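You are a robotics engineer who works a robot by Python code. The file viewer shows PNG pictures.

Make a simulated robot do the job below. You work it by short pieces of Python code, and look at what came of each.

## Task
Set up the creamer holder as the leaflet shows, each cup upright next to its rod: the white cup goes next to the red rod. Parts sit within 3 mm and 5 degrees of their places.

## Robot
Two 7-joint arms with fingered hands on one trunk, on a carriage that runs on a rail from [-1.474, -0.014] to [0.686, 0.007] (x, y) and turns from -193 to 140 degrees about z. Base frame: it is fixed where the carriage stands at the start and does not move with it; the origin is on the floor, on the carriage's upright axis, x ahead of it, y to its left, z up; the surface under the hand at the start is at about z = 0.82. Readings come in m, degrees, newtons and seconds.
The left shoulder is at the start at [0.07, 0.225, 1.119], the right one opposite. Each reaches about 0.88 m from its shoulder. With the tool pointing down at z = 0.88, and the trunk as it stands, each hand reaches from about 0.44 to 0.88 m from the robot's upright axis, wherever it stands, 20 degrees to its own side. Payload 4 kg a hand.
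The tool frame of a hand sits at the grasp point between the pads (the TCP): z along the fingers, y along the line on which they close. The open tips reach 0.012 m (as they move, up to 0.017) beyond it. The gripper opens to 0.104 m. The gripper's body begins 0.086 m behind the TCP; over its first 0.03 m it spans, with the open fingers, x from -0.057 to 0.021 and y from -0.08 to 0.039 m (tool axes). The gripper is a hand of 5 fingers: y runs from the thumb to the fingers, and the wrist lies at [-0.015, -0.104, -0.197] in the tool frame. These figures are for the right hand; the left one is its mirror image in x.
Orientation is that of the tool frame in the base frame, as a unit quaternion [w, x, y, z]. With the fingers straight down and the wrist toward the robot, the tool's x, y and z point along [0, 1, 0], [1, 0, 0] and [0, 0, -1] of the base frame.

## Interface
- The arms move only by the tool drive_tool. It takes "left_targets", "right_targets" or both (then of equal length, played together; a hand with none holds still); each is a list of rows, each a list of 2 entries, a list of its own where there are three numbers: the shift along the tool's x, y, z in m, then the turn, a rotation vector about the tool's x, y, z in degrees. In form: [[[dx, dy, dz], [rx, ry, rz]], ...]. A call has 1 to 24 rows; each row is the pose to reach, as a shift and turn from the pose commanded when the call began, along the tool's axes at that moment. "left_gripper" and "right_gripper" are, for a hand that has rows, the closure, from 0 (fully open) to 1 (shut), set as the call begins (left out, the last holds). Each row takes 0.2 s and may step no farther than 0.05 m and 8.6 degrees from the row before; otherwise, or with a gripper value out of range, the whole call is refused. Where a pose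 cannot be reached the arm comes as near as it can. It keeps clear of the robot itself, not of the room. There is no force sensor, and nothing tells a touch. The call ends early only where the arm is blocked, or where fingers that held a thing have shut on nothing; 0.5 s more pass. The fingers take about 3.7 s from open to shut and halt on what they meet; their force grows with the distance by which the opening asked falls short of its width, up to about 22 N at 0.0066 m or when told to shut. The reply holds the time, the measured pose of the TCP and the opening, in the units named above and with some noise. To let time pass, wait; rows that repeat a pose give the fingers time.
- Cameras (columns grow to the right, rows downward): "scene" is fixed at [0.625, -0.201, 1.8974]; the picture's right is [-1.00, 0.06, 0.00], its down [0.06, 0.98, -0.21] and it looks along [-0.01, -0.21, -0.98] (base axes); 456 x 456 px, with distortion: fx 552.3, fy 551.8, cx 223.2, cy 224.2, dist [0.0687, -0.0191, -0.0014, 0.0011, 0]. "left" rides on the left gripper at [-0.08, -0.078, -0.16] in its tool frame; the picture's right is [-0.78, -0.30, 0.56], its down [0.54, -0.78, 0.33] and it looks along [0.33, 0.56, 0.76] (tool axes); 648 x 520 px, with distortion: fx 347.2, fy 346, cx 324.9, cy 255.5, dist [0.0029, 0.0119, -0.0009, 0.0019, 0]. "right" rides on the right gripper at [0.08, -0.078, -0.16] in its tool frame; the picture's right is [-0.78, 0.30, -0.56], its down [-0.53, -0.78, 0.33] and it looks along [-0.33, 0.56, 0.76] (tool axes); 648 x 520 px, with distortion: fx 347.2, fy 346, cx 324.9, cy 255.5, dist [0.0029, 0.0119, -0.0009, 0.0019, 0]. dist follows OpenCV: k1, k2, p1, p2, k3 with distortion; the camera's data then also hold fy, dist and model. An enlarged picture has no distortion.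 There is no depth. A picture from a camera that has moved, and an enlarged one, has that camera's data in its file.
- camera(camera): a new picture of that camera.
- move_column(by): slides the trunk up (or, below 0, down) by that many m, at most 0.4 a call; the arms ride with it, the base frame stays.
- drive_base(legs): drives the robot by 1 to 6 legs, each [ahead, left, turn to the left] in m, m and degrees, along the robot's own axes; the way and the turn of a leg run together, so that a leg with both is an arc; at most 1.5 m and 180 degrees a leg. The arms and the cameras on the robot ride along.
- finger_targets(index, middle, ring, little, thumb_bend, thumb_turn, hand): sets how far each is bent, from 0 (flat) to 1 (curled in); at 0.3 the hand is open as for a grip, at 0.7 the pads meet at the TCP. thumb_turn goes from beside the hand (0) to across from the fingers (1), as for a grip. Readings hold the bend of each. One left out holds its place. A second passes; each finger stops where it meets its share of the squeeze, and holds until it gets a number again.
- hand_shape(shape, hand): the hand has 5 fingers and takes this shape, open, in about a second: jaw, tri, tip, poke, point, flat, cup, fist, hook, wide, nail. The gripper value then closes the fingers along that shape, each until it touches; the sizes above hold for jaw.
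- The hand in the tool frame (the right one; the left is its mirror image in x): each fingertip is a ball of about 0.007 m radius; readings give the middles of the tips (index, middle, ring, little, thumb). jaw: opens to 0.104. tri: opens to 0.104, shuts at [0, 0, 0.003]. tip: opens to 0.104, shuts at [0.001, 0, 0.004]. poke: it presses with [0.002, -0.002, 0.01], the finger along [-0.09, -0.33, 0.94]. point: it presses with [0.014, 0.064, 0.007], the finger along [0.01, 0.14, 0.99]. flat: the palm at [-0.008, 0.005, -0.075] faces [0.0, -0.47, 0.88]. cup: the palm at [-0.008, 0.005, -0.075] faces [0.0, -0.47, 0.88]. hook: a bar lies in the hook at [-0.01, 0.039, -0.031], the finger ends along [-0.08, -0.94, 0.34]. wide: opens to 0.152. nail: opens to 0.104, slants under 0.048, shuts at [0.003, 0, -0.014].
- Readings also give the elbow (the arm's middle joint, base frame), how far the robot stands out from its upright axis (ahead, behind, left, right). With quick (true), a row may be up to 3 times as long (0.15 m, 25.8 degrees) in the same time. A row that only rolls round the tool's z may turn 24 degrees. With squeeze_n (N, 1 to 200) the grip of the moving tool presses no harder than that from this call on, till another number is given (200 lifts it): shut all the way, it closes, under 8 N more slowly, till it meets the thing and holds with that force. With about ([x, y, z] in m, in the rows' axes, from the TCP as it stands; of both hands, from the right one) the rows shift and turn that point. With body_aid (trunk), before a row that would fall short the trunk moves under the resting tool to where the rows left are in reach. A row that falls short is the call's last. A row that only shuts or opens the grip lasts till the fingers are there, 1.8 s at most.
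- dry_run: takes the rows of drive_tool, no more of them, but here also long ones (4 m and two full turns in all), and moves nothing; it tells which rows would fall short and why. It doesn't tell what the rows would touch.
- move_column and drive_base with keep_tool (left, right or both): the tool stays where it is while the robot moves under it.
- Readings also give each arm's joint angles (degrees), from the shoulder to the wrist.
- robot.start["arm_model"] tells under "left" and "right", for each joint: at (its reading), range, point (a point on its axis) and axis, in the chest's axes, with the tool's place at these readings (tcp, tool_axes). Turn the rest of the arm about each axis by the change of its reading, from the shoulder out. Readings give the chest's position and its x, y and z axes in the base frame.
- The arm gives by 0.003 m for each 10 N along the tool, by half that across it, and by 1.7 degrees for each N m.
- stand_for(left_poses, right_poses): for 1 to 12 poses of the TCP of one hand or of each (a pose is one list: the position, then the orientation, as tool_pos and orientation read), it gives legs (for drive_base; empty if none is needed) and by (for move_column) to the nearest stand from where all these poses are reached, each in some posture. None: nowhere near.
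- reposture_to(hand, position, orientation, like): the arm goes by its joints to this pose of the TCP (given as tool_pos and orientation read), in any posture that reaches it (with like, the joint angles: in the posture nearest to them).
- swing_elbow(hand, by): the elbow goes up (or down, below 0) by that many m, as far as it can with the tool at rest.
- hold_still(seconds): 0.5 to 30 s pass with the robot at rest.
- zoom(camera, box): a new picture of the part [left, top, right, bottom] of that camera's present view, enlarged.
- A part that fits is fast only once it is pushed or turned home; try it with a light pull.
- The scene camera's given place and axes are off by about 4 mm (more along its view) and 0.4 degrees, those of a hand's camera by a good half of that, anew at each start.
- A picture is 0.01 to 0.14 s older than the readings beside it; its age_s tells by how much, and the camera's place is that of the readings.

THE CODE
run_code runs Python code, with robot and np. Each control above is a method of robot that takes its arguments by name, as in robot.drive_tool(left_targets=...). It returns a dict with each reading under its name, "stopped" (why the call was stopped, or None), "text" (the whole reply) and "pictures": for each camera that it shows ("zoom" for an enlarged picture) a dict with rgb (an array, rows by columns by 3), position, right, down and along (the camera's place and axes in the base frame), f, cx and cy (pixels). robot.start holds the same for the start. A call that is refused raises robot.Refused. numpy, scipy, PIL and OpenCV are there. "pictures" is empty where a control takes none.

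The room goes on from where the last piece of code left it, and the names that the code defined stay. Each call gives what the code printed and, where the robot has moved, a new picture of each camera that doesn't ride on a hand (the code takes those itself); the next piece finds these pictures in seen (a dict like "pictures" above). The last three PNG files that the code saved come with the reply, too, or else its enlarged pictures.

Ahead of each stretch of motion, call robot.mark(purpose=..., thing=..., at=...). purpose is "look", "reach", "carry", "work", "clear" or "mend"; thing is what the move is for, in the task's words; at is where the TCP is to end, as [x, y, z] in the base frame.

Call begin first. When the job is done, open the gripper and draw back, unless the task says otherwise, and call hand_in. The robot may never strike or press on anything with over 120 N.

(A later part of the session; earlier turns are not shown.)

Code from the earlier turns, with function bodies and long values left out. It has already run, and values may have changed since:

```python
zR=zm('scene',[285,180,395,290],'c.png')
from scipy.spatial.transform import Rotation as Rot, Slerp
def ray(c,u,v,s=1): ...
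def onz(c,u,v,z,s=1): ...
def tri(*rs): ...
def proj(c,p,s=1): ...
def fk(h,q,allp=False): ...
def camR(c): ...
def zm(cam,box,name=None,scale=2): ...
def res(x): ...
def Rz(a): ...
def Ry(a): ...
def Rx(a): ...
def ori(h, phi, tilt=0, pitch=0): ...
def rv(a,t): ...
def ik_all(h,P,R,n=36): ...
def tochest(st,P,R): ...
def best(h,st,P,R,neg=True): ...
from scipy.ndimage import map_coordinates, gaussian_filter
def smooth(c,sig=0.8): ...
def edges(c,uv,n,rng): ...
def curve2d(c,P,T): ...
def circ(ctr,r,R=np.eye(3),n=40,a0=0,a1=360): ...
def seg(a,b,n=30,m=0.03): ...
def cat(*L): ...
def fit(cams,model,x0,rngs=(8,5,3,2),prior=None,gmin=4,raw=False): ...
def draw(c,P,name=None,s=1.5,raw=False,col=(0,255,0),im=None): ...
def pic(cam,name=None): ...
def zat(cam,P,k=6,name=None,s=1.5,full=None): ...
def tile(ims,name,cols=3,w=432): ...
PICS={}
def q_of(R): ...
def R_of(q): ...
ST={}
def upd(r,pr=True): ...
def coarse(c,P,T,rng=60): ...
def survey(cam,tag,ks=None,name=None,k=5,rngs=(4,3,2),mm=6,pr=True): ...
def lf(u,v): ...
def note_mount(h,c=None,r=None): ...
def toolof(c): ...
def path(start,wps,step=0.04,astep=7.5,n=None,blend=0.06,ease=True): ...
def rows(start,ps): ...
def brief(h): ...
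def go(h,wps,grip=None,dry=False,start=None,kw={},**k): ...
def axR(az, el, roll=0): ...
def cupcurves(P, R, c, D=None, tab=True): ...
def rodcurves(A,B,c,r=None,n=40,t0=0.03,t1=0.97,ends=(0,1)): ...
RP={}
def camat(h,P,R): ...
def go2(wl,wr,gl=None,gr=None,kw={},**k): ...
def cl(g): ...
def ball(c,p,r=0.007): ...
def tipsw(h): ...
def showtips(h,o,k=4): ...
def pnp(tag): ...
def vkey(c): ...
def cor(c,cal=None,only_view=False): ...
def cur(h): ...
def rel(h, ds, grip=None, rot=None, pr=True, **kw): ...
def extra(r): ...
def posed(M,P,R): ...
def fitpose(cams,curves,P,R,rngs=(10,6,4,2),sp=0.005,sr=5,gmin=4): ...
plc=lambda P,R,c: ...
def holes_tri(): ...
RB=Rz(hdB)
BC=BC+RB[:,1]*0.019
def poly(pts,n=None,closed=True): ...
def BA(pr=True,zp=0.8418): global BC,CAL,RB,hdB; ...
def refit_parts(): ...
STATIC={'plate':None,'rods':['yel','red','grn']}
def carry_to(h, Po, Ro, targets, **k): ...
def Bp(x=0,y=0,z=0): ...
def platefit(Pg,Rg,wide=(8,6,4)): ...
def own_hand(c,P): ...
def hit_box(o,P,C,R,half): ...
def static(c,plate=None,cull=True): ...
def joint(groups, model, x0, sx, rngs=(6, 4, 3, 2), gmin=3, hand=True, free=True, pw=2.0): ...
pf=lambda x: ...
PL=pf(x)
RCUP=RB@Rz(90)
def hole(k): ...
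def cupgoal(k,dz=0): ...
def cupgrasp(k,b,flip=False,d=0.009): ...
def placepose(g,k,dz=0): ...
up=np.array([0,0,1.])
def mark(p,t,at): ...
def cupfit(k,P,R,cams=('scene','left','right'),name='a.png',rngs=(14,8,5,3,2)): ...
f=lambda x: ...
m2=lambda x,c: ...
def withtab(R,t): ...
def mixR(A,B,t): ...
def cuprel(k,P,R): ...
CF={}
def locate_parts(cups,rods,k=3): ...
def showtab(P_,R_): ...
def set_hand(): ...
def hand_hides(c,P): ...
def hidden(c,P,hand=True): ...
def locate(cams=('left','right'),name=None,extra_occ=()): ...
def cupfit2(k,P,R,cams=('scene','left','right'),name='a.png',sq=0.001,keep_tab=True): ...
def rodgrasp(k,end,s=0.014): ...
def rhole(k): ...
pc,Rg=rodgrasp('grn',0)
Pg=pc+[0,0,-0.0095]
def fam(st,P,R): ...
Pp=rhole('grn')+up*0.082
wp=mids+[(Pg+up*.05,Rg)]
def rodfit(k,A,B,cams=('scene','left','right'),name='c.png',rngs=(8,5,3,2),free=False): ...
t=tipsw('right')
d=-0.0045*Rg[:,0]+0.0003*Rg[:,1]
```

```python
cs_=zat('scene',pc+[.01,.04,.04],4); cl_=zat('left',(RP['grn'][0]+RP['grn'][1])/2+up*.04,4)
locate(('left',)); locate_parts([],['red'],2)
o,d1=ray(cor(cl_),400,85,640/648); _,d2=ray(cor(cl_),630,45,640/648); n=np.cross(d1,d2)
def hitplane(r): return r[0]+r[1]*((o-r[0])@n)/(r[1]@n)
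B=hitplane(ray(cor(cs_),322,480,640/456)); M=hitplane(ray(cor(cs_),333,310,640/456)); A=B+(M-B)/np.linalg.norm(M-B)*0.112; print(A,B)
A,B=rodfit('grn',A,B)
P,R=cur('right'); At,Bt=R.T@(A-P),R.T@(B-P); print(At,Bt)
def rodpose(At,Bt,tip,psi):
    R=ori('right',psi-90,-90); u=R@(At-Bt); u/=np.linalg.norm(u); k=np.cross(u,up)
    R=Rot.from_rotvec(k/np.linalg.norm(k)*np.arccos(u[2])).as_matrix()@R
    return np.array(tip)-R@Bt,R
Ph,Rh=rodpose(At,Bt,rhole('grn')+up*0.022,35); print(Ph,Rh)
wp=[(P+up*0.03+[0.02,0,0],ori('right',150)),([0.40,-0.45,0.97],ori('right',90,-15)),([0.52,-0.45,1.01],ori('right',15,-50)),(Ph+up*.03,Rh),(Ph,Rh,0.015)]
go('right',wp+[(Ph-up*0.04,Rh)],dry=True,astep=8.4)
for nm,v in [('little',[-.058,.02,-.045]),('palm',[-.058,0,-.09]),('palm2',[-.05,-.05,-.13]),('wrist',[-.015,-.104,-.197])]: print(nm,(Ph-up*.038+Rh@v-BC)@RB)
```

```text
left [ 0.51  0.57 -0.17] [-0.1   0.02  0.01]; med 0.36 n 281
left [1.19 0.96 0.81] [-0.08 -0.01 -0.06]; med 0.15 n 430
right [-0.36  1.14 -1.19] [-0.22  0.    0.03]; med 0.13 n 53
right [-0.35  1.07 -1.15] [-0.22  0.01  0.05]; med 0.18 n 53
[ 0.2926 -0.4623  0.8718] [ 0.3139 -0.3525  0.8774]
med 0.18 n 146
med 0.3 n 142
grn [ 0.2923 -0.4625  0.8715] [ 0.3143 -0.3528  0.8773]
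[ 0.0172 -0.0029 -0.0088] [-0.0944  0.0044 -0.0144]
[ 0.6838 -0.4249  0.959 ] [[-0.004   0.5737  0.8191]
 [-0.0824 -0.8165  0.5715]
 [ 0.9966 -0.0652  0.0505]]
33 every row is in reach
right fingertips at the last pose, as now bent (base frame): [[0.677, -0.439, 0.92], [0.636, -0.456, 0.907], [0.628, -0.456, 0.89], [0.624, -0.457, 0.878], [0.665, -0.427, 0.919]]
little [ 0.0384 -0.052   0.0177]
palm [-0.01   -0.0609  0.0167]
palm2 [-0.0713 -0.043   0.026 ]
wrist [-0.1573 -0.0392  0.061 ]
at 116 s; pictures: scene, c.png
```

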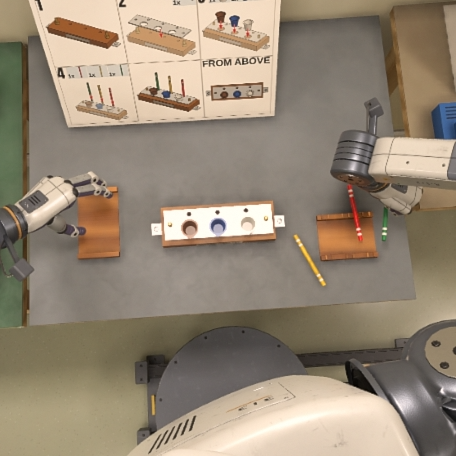

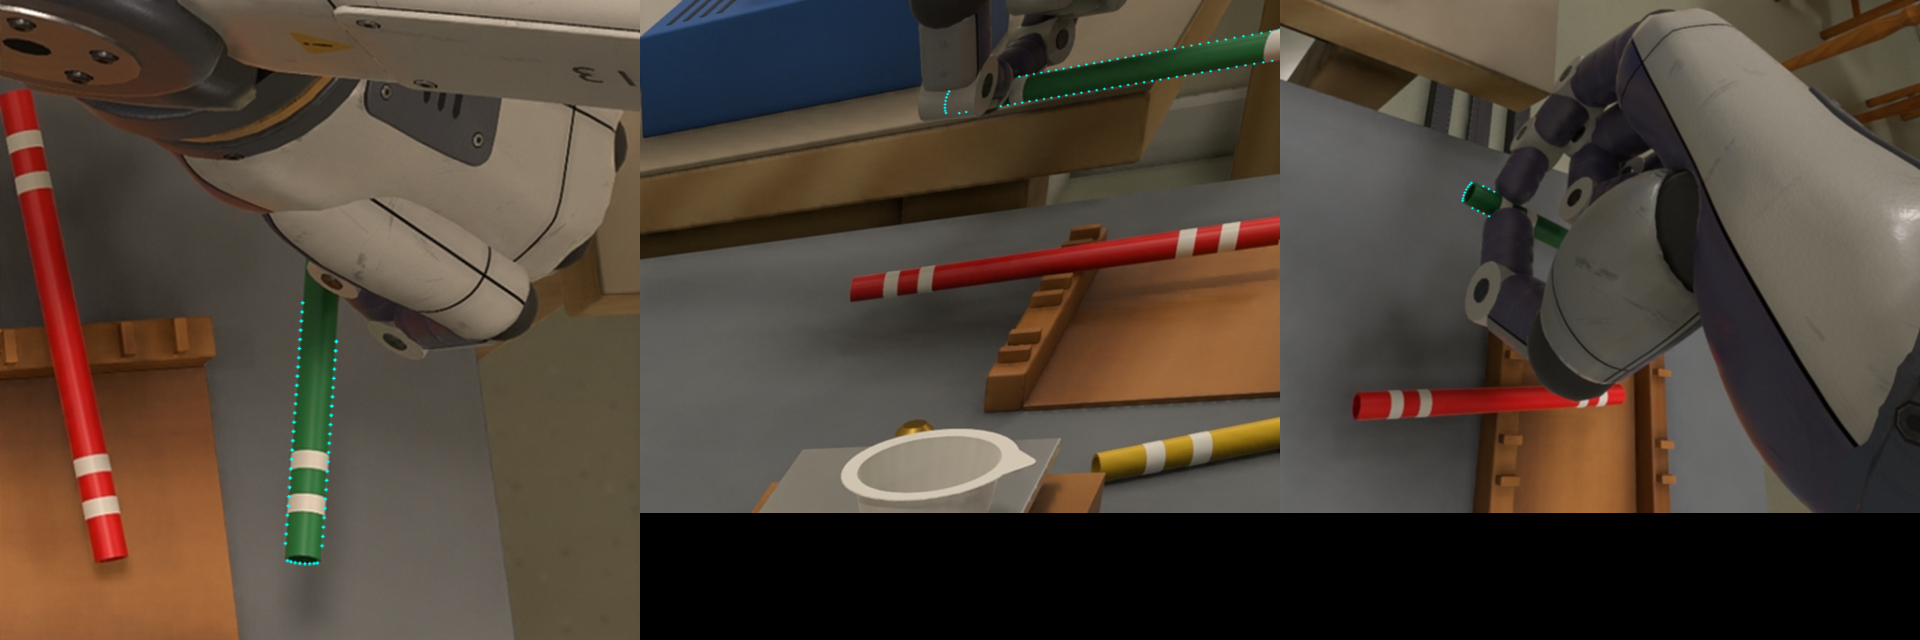

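```python
ps=path(cur('right'),wp,astep=8.4); tp=np.array([a+b@Bt for a,b in ps]); print(np.round((tp[-14:]-BC)@RB*1000))
go('right',wp,astep=8.4)
locate()
P,R=cur('right'); A,B=rodfit('grn',P+R@At,P+R@Bt)
def rodrel(k,A,B):
    print('tip',(B-rhole(k))@RB*1000,'top',(A-rhole(k))@RB*1000,'tilt',np.degrees(np.arccos((A-B)[2]/np.linalg.norm(A-B))))
rodrel('grn',A,B)
```

```text
[[ -77. -106.  105.]
 [ -73. -104.  101.]
 [ -64.  -99.   95.]
 [ -53.  -92.   89.]
 [ -42.  -85.   82.]
 [ -29.  -76.   76.]
 [ -16.  -66.   70.]
 [  -2.  -56.   65.]
 [  13.  -46.   61.]
 [  29.  -35.   57.]
 [  44.  -25.   52.]
 [  53.  -20.   43.]
 [  55.  -19.   29.]
 [  55.  -19.   22.]]
right t 122.8 P [ 0.6824 -0.4278  0.9558] y [ 0.5703 -0.8186 -0.0688] z [0.8214 0.5686 0.0432] gap 0.0022 q [16.7, 40.6, -57.7, 79.3, -9.2, 42.1, 136.7] chest z 1.3679 stopped None
left [ 0.57  0.57 -0.12] [-0.1   0.02  0.  ]; right [0. 0. 0.] [0. 0. 0.]; med 0.38 n 281
left [1.14 1.04 0.76] [-0.07 -0.   -0.08]; right [0. 0. 0.] [0. 0. 0.]; med 0.19 n 426
med 0.38 n 215
med 0.38 n 199
grn [ 0.6756 -0.4299  0.9726] [ 0.6661 -0.4299  0.861 ]
tip [-8.8663 -0.7965 19.1026] top [  0.6906  -0.8628 130.6941] tilt 4.895105007903561
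at 123 s; pictures: scene, c.png
```

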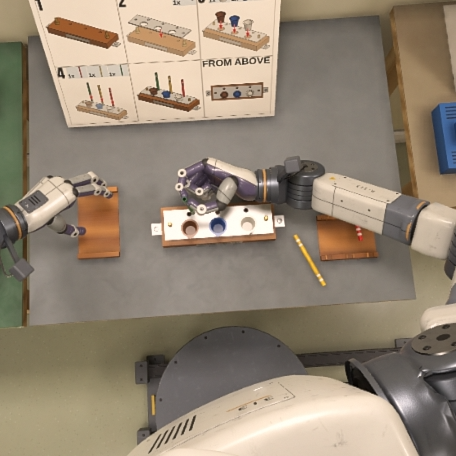

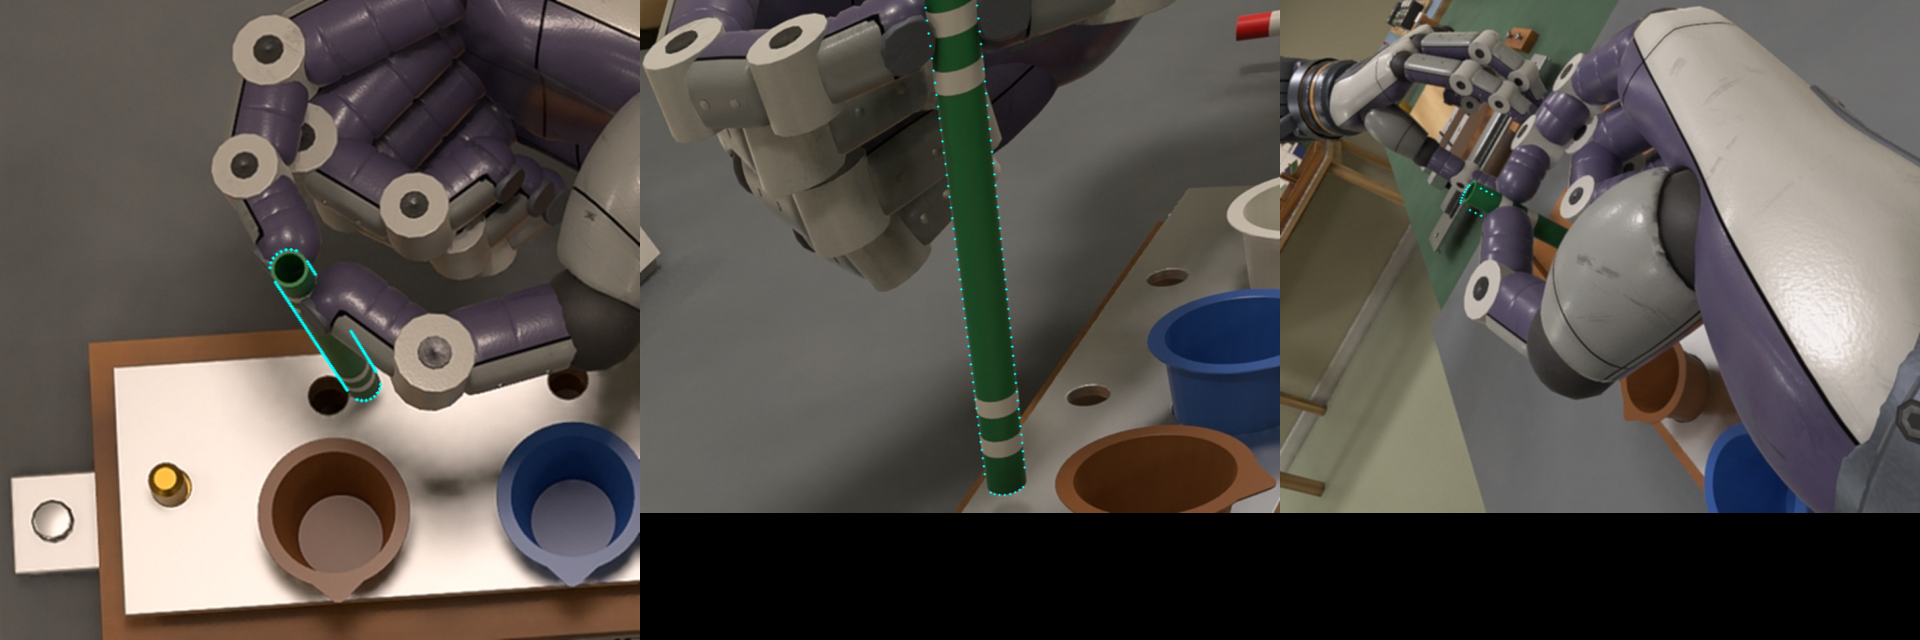

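```python
def refit_plate():
    global PL
    set_hand(); P0,R0_=STATIC['plate']; pf=lambda x:(P0+x[:3],Rot.from_rotvec(x[3:6]*10).as_matrix()@R0_)
    hi=[zat(h,Bp(s*.06),k) for h,k in(('scene',6),('left',3.2)) for s in(1,-1)]
    x=joint(hi,lambda x,c:static(c,pf(x),False),np.zeros(6),0.002,(5,3,2),pw=3); PL=pf(x); STATIC['plate']=PL
    print('plate',(PL[0]-BC)@RB*1000,Rot.from_matrix(RB.T@PL[1]).as_euler('ZYX',degrees=True))
def rodfit2(k,A,B,name='c.png',zmin=None):
    set_hand(); mid=(A+B)/2; u0=(B-A)/np.linalg.norm(B-A)
    def f(x):
        u=u0+x[3:6]*10; u=u/np.linalg.norm(u); return mid+x[:3]-u*0.056,mid+x[:3]+u*0.056
    def m(x,c):
        a,b=f(x); u=(a-b)/0.112; v=c['position']-b; fr=v-u*(v@u); fr/=np.linalg.norm(fr); Rr=np.stack([fr,np.cross(u,fr),u],1)
        return cat(rodcurves(a,b,c,0.00385,n=40),*[circ(b+u*s,.0039,Rr,6,-45,63) for s in BANDS if c['cam']=='left'])
    lo=[zat(h,mid,{'scene':2.5,'left':1.5}[h]) for h in ('scene','left')]; x=joint(lo,m,np.zeros(6),0.01,(4,2),gmin=2,hand=False,free=False)
    a,b=f(x); cs=[zat('scene',mid,6),zat('left',rhole(k)+up*0.03,6),zat('left',a-up*.02,6)]; x=joint(cs,m,x,0.01,(4,3,2),gmin=2,hand=False,free=False); ims=[]
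    for c in cs:
        M=m(x,cor(c))[0]; im=draw(c,M[~hidden(cor(c),M,False)],s=3 if c['cam']=='scene' else 1.5,col=(0,255,255))
        ims.append(im[380:990,380:990] if c['cam']=='scene' else im)
    tile(ims,name,3,640); rodrel(k,*f(x)); return f(x)
# band places from the first picture of the yellow rod
ya,yb=onz(cor(zR),88,459,.8237,2),onz(cor(zR),328,873,.8237,2); c=cor(PICS['yel'][0]); ts=np.linspace(0,1,449); A0,B0=RP['yel']
uv=proj(c,A0+(B0-A0)*ts[:,None]+[0,0,.0038]); bl_=map_coordinates(PICS['yel'][0]['rgb'][...,2].astype(float),[uv[:,1],uv[:,0]],order=1); w=bl_>(bl_.max()+np.median(bl_))/2
e=(ts[1:][w[1:]!=w[:-1]]-1/896)*0.112; print(e)
BANDS=list((e+0.112-e[::-1])/2) if len(e)==8 else []; print(BANDS)
refit_plate(); A,B=rodfit2('grn',A,B,'a.png')
def rodframe(A,B):
    u=(A-B)/np.linalg.norm(A-B); k=np.cross(up,u); return Rot.from_rotvec(k/np.linalg.norm(k)*np.arccos(u[2])).as_matrix()
def phole(k): return PL[0]+PL[1]@[{'grn':.055,'yel':0,'red':-.055}[k],-.019,0]
def aim(k,z): p=rhole(k)*0.6+phole(k)*0.4; p[2]=BC[2]+z; return p
go('right',carry_to('right',B,rodframe(A,B),[(aim('grn',0.018),np.eye(3),0.004),(aim('grn',0.0148),np.eye(3),0.004)]),astep=3,ease=False)
locate(('left',)); A,B=rodfit2('grn',aim('grn',0.1268),aim('grn',0.0148))
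```

```text
[0.0099 0.0141 0.0199 0.0241 0.0884 0.0924 0.0984 0.1024]
[np.float64(0.009749999999999995), np.float64(0.013875000000000005), np.float64(0.019749999999999997), np.float64(0.023875), np.float64(0.088125), np.float64(0.09225), np.float64(0.098125), np.float64(0.10225000000000001)]
left [1.06 1.07 0.65] [-0.07  0.   -0.1 ]; med 0.19 n 737
plate [-0.4295 -0.182  11.7688] [ 0.0276 -0.0529 -0.6505]
med 0.27 n 222
med 0.37 n 211
tip [-9.2231 -0.7738 19.0835] top [  0.9996  -0.8317 130.616 ] tilt 5.236970894410376
right t 123.8 P [ 0.6851 -0.4255  0.9526] y [ 0.577  -0.8167 -0.0136] z [0.8118 0.5715 0.1198] gap 0.0022 q [15.5, 36.8, -55.8, 73.6, -7.4, 49.3, 133.7] chest z 1.3679 stopped None
left [ 0.65  0.55 -0.02] [-0.1   0.03 -0.01]; med 0.38 n 276
left [1.1  0.99 0.66] [-0.07  0.01 -0.09]; med 0.17 n 420
med 0.3 n 218
med 0.32 n 212
tip [ 0.7796  0.3487 14.9155] top [  0.4441   0.1569 126.9149] tilt 0.19773685061586935
at 124 s; pictures: scene, a.png, c.png
```

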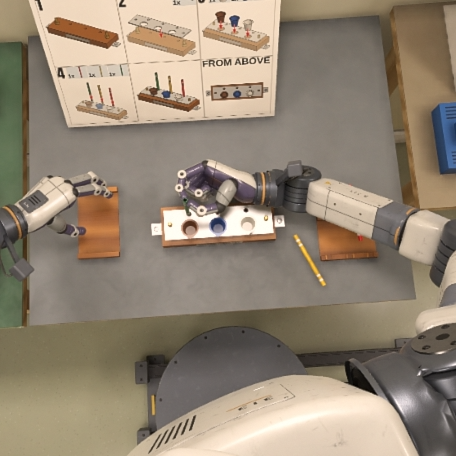

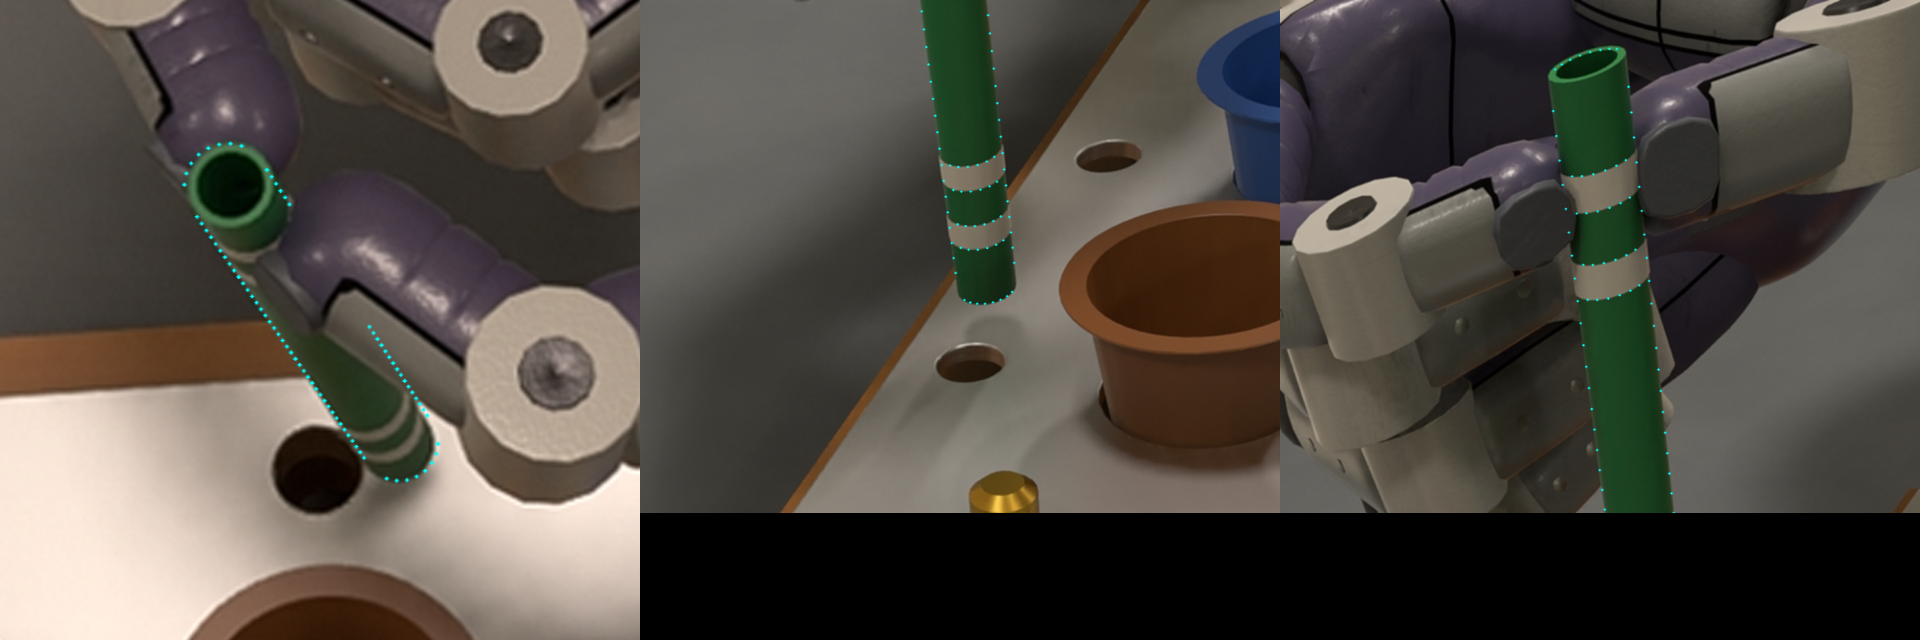

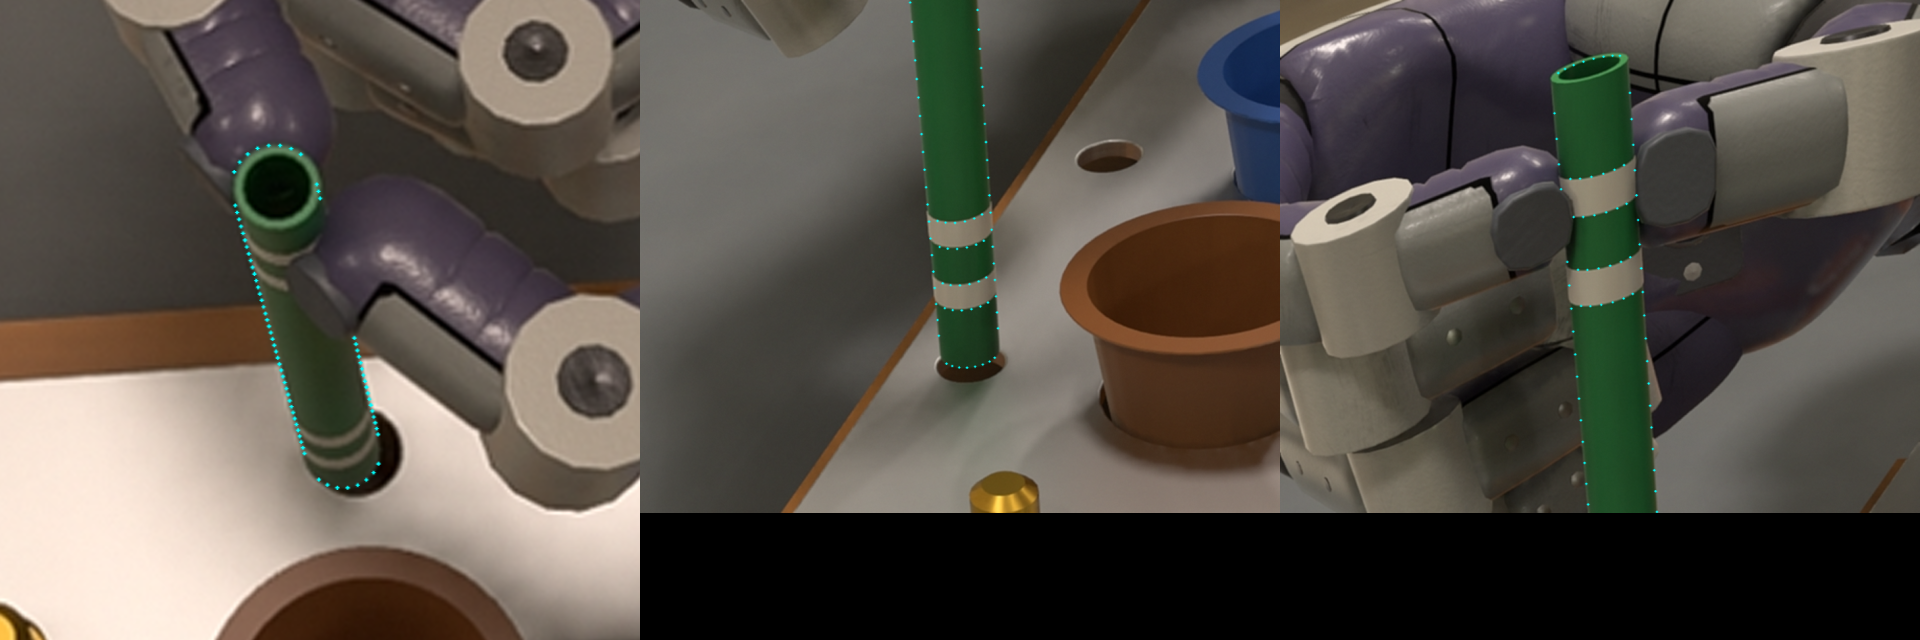

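```python
def nudge(k,A,B,z,n=2,gain=1.0):
    d=aim(k,z)-B; lat=np.array([d[0],d[1],0])*gain
    rel('right',[lat+up*d[2]*t for t in np.linspace(0,1,n+1)[1:]],pr=False); print(ST['stopped'],ST['right_finger_gap'],ST['right_tool_pos'])
    locate(('left',)); return rodfit2(k,A+d,B+d)
A,B=nudge('grn',A,B,0.013,1)
```

```text
None 0.0022 [0.6827, -0.4261, 0.9526]
left [ 0.6   0.61 -0.04] [-0.11  0.03 -0.  ]; med 0.37 n 277
left [1.04 1.   0.62] [-0.09  0.01 -0.09]; med 0.17 n 416
med 0.28 n 219
med 0.38 n 212
tip [-1.1515  0.6144 13.9846] top [ -1.414    0.4383 125.9841] tilt 0.16171612537965416
at 124 s; pictures: scene, c.png
```

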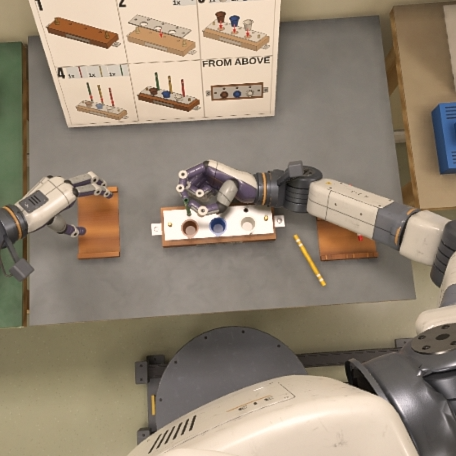

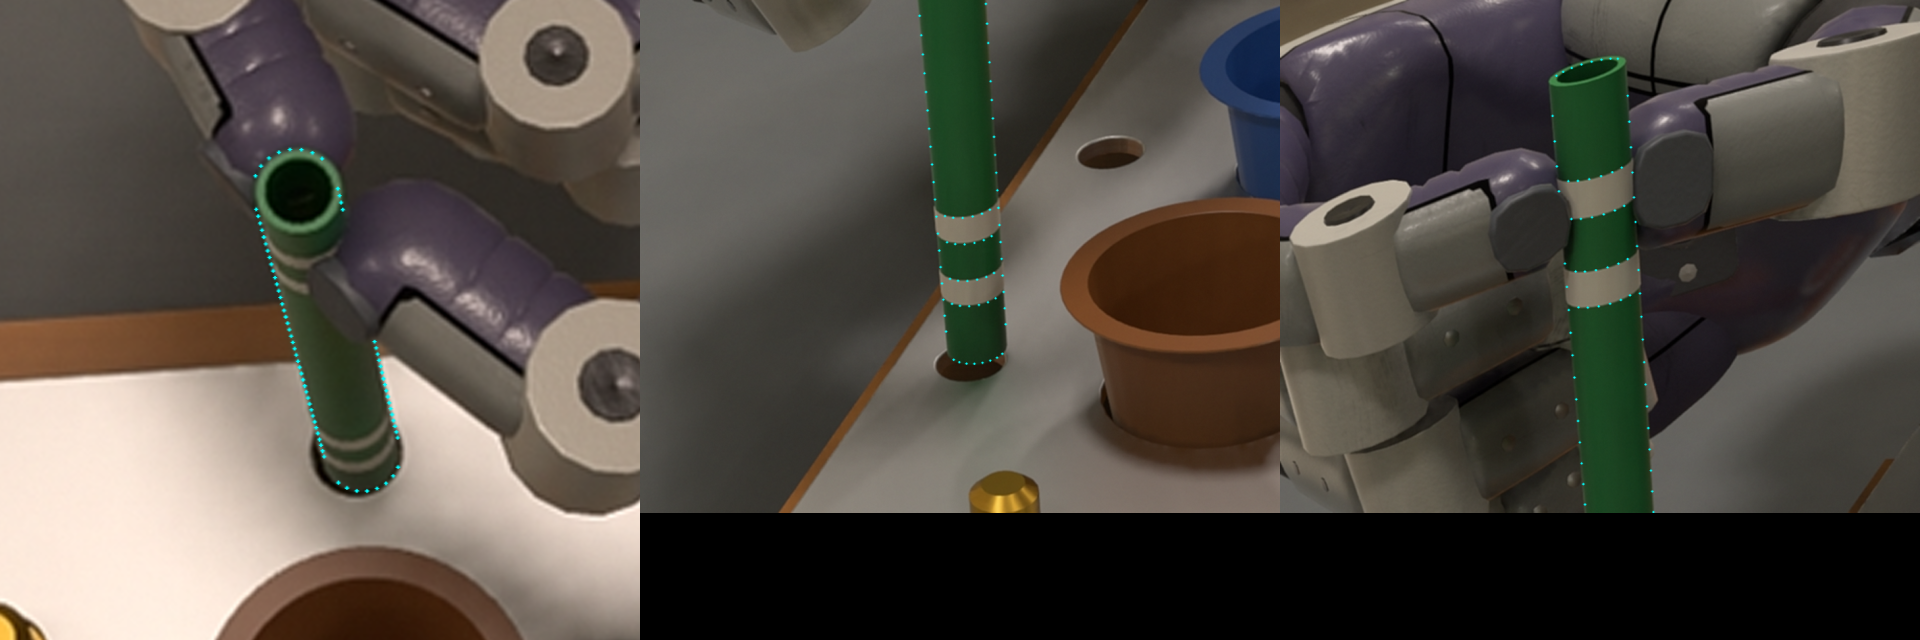

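```python
import inspect
locate(('left',)); A,B=rodfit2('grn',A,B)
print(cur('right')[0], ST['right_tool_pos'], ST['right_finger_gap']); print(A,B,aim('grn',0.012))
print({k:v for k,v in ST.items() if 'right' in k and k!='pictures'})
```

```text
left [ 0.6   0.61 -0.05] [-0.11  0.03 -0.  ]; med 0.37 n 277
left [1.02 1.   0.62] [-0.09  0.02 -0.1 ]; med 0.17 n 416
med 0.29 n 220
med 0.38 n 212
tip [-1.1362  0.6177 14.0004] top [ -1.3911   0.4448 126.    ] tilt 0.15754790718744055
[ 0.6826 -0.4246  0.9521] [0.6827, -0.4261, 0.9526] 0.0022
[ 0.6735 -0.4286  0.9679] [ 0.6738 -0.4284  0.8559] [ 0.6747 -0.4291  0.8539]
{'right_tool_pos': [0.6827, -0.4261, 0.9526], 'right_orientation': [-0.231, 0.634, 0.194, 0.712], 'right_finger_gap': 0.0022, 'right_shape': 'nail', 'right_bend': [0.76, 1.0, 1.0, 1.0, 0.5, 1.0], 'right_fingertips': [[0.0044, 0.0056, -0.0125], [-0.0084, -0.0027, -0.0571], [-0.0252, -0.006, -0.0636], [-0.0367, -0.0062, -0.0699], [0.0032, -0.0112, -0.0153]], 'right_joint angles': [15.4, 37.0, -55.8, 73.5, -7.3, 49.5, 133.6], 'right_elbow': [0.2606, -0.2865, 1.0979], "right joints allow a turn about the tool's z of": [60.0, -60.0]}
at 124 s; pictures: c.png
```

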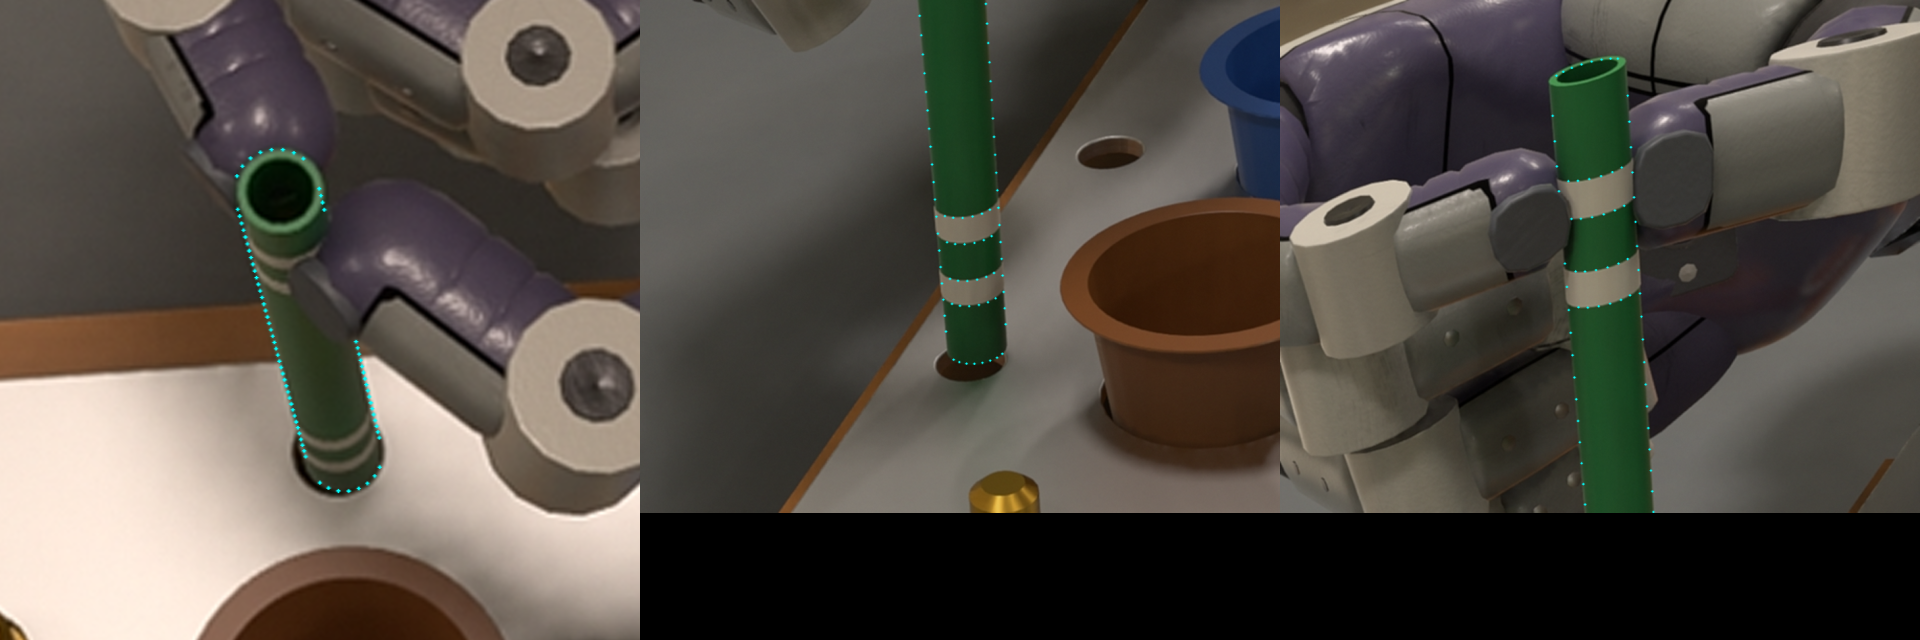

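```python
A,B=nudge('grn',A,B,0.0132,n=1,gain=0.6)
```

```text
None 0.0022 [0.684, -0.4252, 0.9517]
left [ 0.61  0.61 -0.09] [-0.11  0.03 -0.01]; med 0.37 n 279
left [1.07 1.03 0.59] [-0.08  0.01 -0.1 ]; med 0.16 n 418
med 0.33 n 221
med 0.38 n 216
tip [-0.5061  0.4685 12.9656] top [ -0.6181   0.3724 124.9655] tilt 0.07550004186686625
at 125 s; pictures: scene, c.png
```

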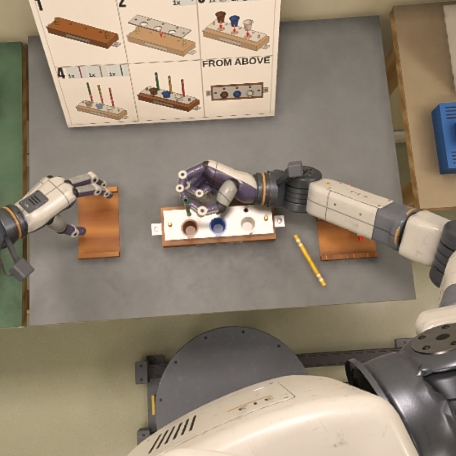

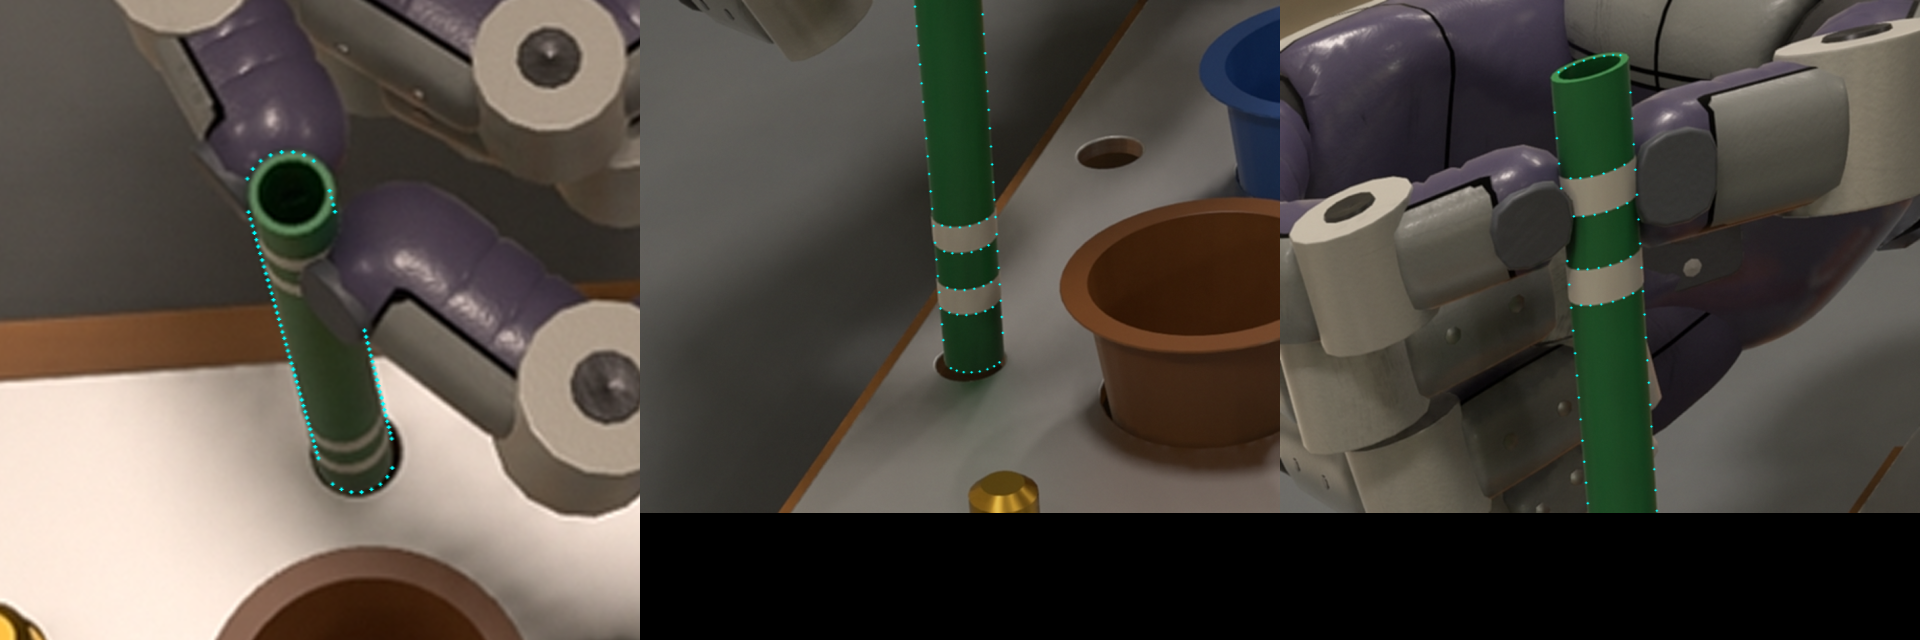

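```python
d=np.array([0.0002,-0.0005,0])
rel('right',[d-up*0.0005,d-up*0.003,d-up*0.007,d-up*0.0112],pr=False); print(ST['stopped'],ST['right_finger_gap'],ST['right_tool_pos'])
dd=d-up*0.0112; locate(('left',)); A,B=rodfit2('grn',A+dd,B+dd)
```

```text
None 0.0022 [0.685, -0.4266, 0.9403]
left [ 0.54  0.58 -0.08] [-0.1   0.03  0.  ]; med 0.35 n 276
left [1.03 1.03 0.68] [-0.08  0.01 -0.1 ]; med 0.16 n 414
med 0.28 n 191
med 0.38 n 196
tip [-0.3938 -0.8211  1.9446] top [  0.1008  -0.9471 113.9434] tilt 0.26110096693350016
at 126 s; pictures: scene, c.png
```

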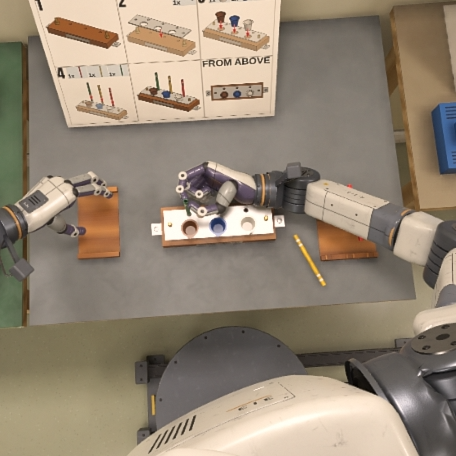

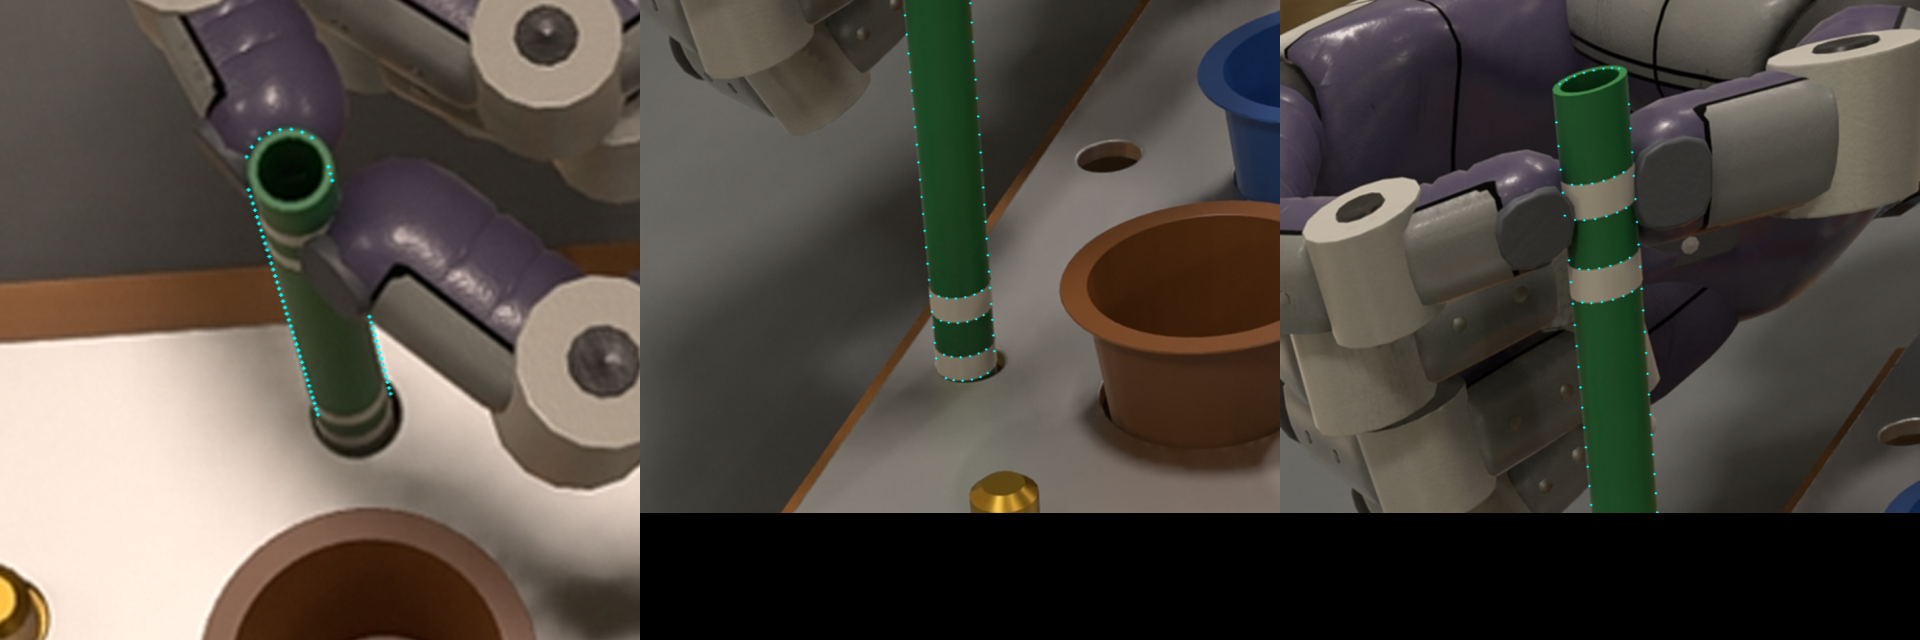

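```python
d=np.array([0.00025,0.0006,0])
rel('right',[d-up*0.0005,d-up*0.0015,d-up*0.003,d-up*0.005],pr=False); print(ST['stopped'],ST['right_finger_gap'],ST['right_tool_pos'])
dd=d-up*0.005; locate(('left',)); A,B=rodfit2('grn',A+dd,B+dd)
```

```text
None 0.0022 [0.685, -0.4256, 0.9343]
left [ 0.6   0.62 -0.07] [-0.11  0.03 -0.  ]; med 0.35 n 276
left [1.08 0.94 0.54] [-0.1  -0.   -0.08]; med 0.17 n 418
med 0.33 n 175
med 0.38 n 183
tip [-0.5978 -0.203  -3.9679] top [ -0.1249  -0.2576 108.0311] tilt 0.24354440245101486
at 127 s; pictures: scene, c.png
```

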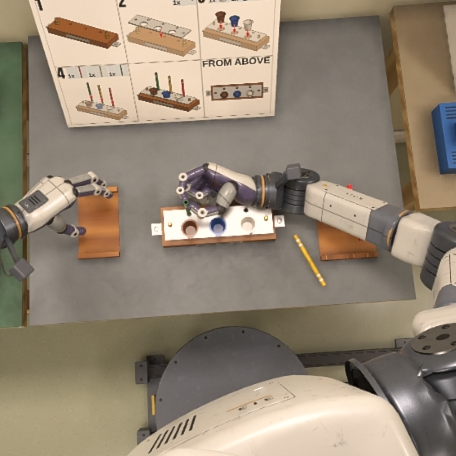

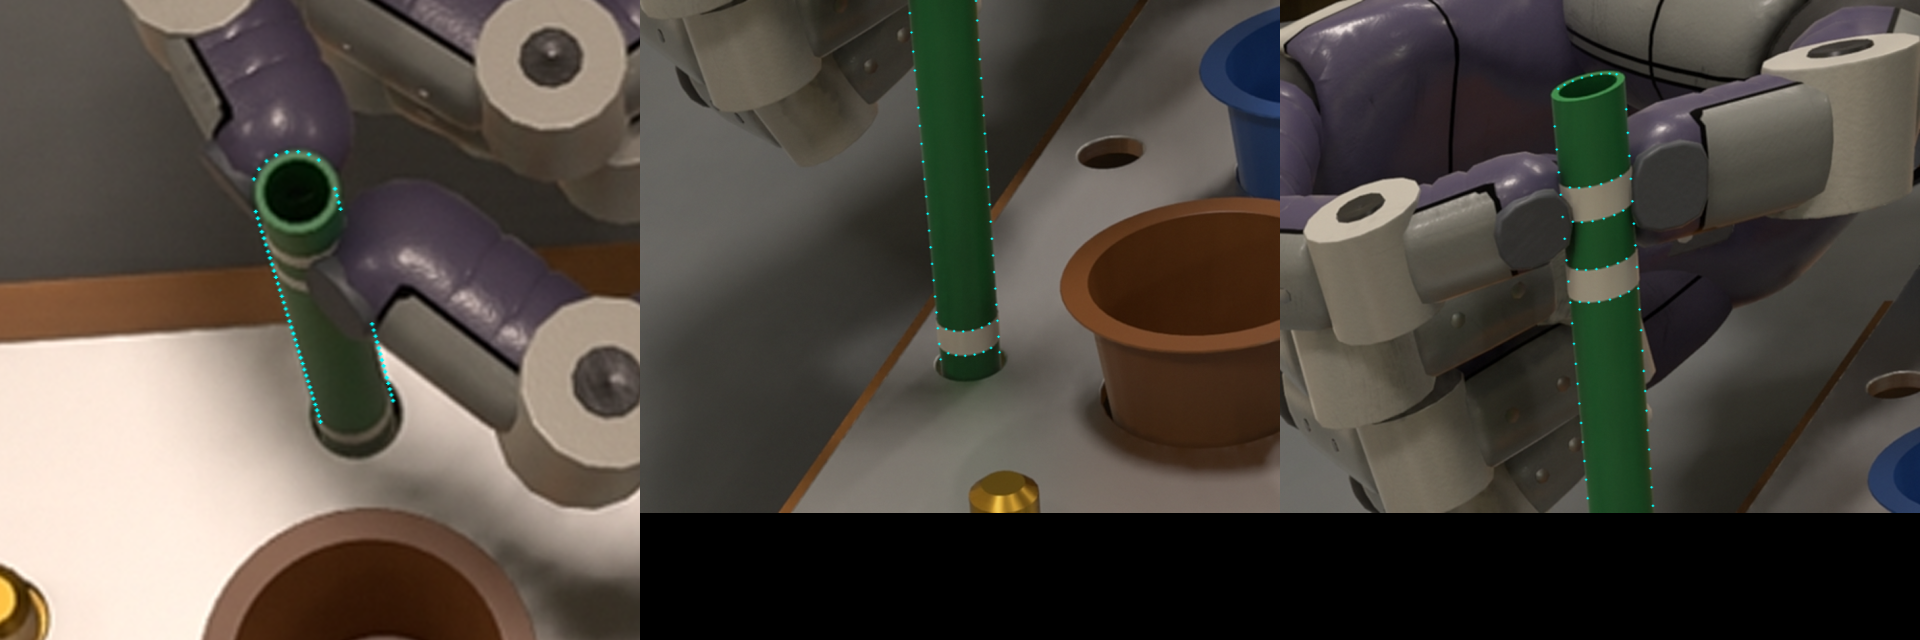

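```python
P,R=cur('right'); print(P,R); print('wrist',P+R@[-0.015,-0.104,-0.197], 'elbow',ST['right_elbow'])
pic('left','a.png'); c=zat('left',Bp(-0.06,-0.05,0.03),3,'b.png')
```

```text
[ 0.6838 -0.4269  0.9335] [[-0.0891  0.5752  0.8131]
 [-0.0823 -0.8178  0.5695]
 [ 0.9926 -0.0162  0.1202]]
wrist [ 0.4651 -0.4528  0.8966] elbow [0.2724, -0.2868, 1.0949]
at 127 s; pictures: a.png, b.png
```

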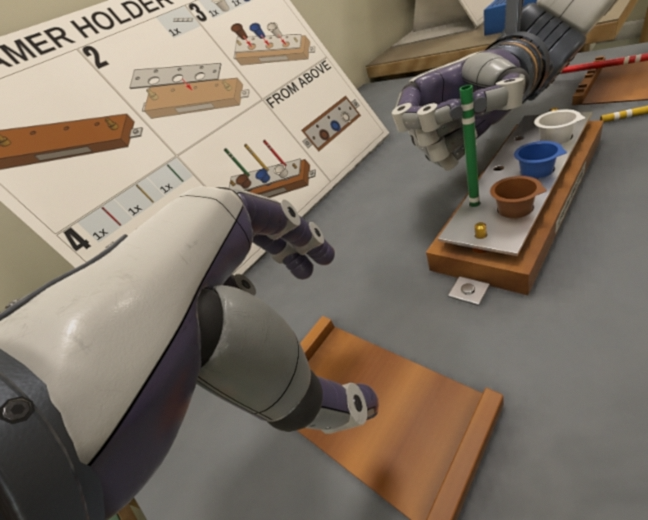

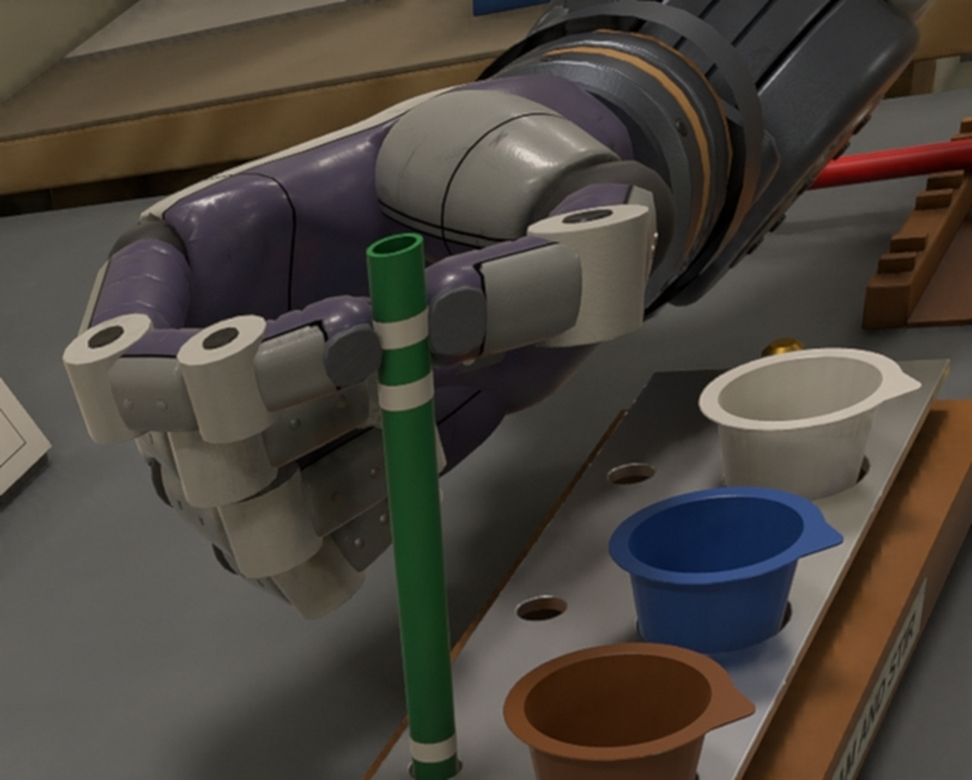

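```python
W=P+R@[-0.015,-0.104,-0.197]; ax=R@np.array([0,0.47,0.883])
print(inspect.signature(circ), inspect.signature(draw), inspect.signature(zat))
e1=R[:,0]; e2=np.cross(ax,e1)
def ring(s,r,n=40):
    t=np.linspace(0,2*np.pi,n,endpoint=False); return W+ax*s+r*(np.outer(np.cos(t),e1)+np.outer(np.sin(t),e2))
M=np.vstack([ring(0,0.035),ring(0.06,0.035),[W+ax*s for s in np.arange(0,0.12,0.01)]])
ims=[]
for h,k in (('scene',4),('left',4)):
    c=zat(h,W+ax*0.04,k); ims.append(draw(c,M,s=2,col=(0,255,255)))
tile(ims,'c.png',2,900)
```

```text
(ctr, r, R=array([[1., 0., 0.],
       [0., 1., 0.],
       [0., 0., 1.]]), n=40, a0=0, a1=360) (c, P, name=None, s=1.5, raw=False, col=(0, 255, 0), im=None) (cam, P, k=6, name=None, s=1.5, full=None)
at 127 s; pictures: c.png
```

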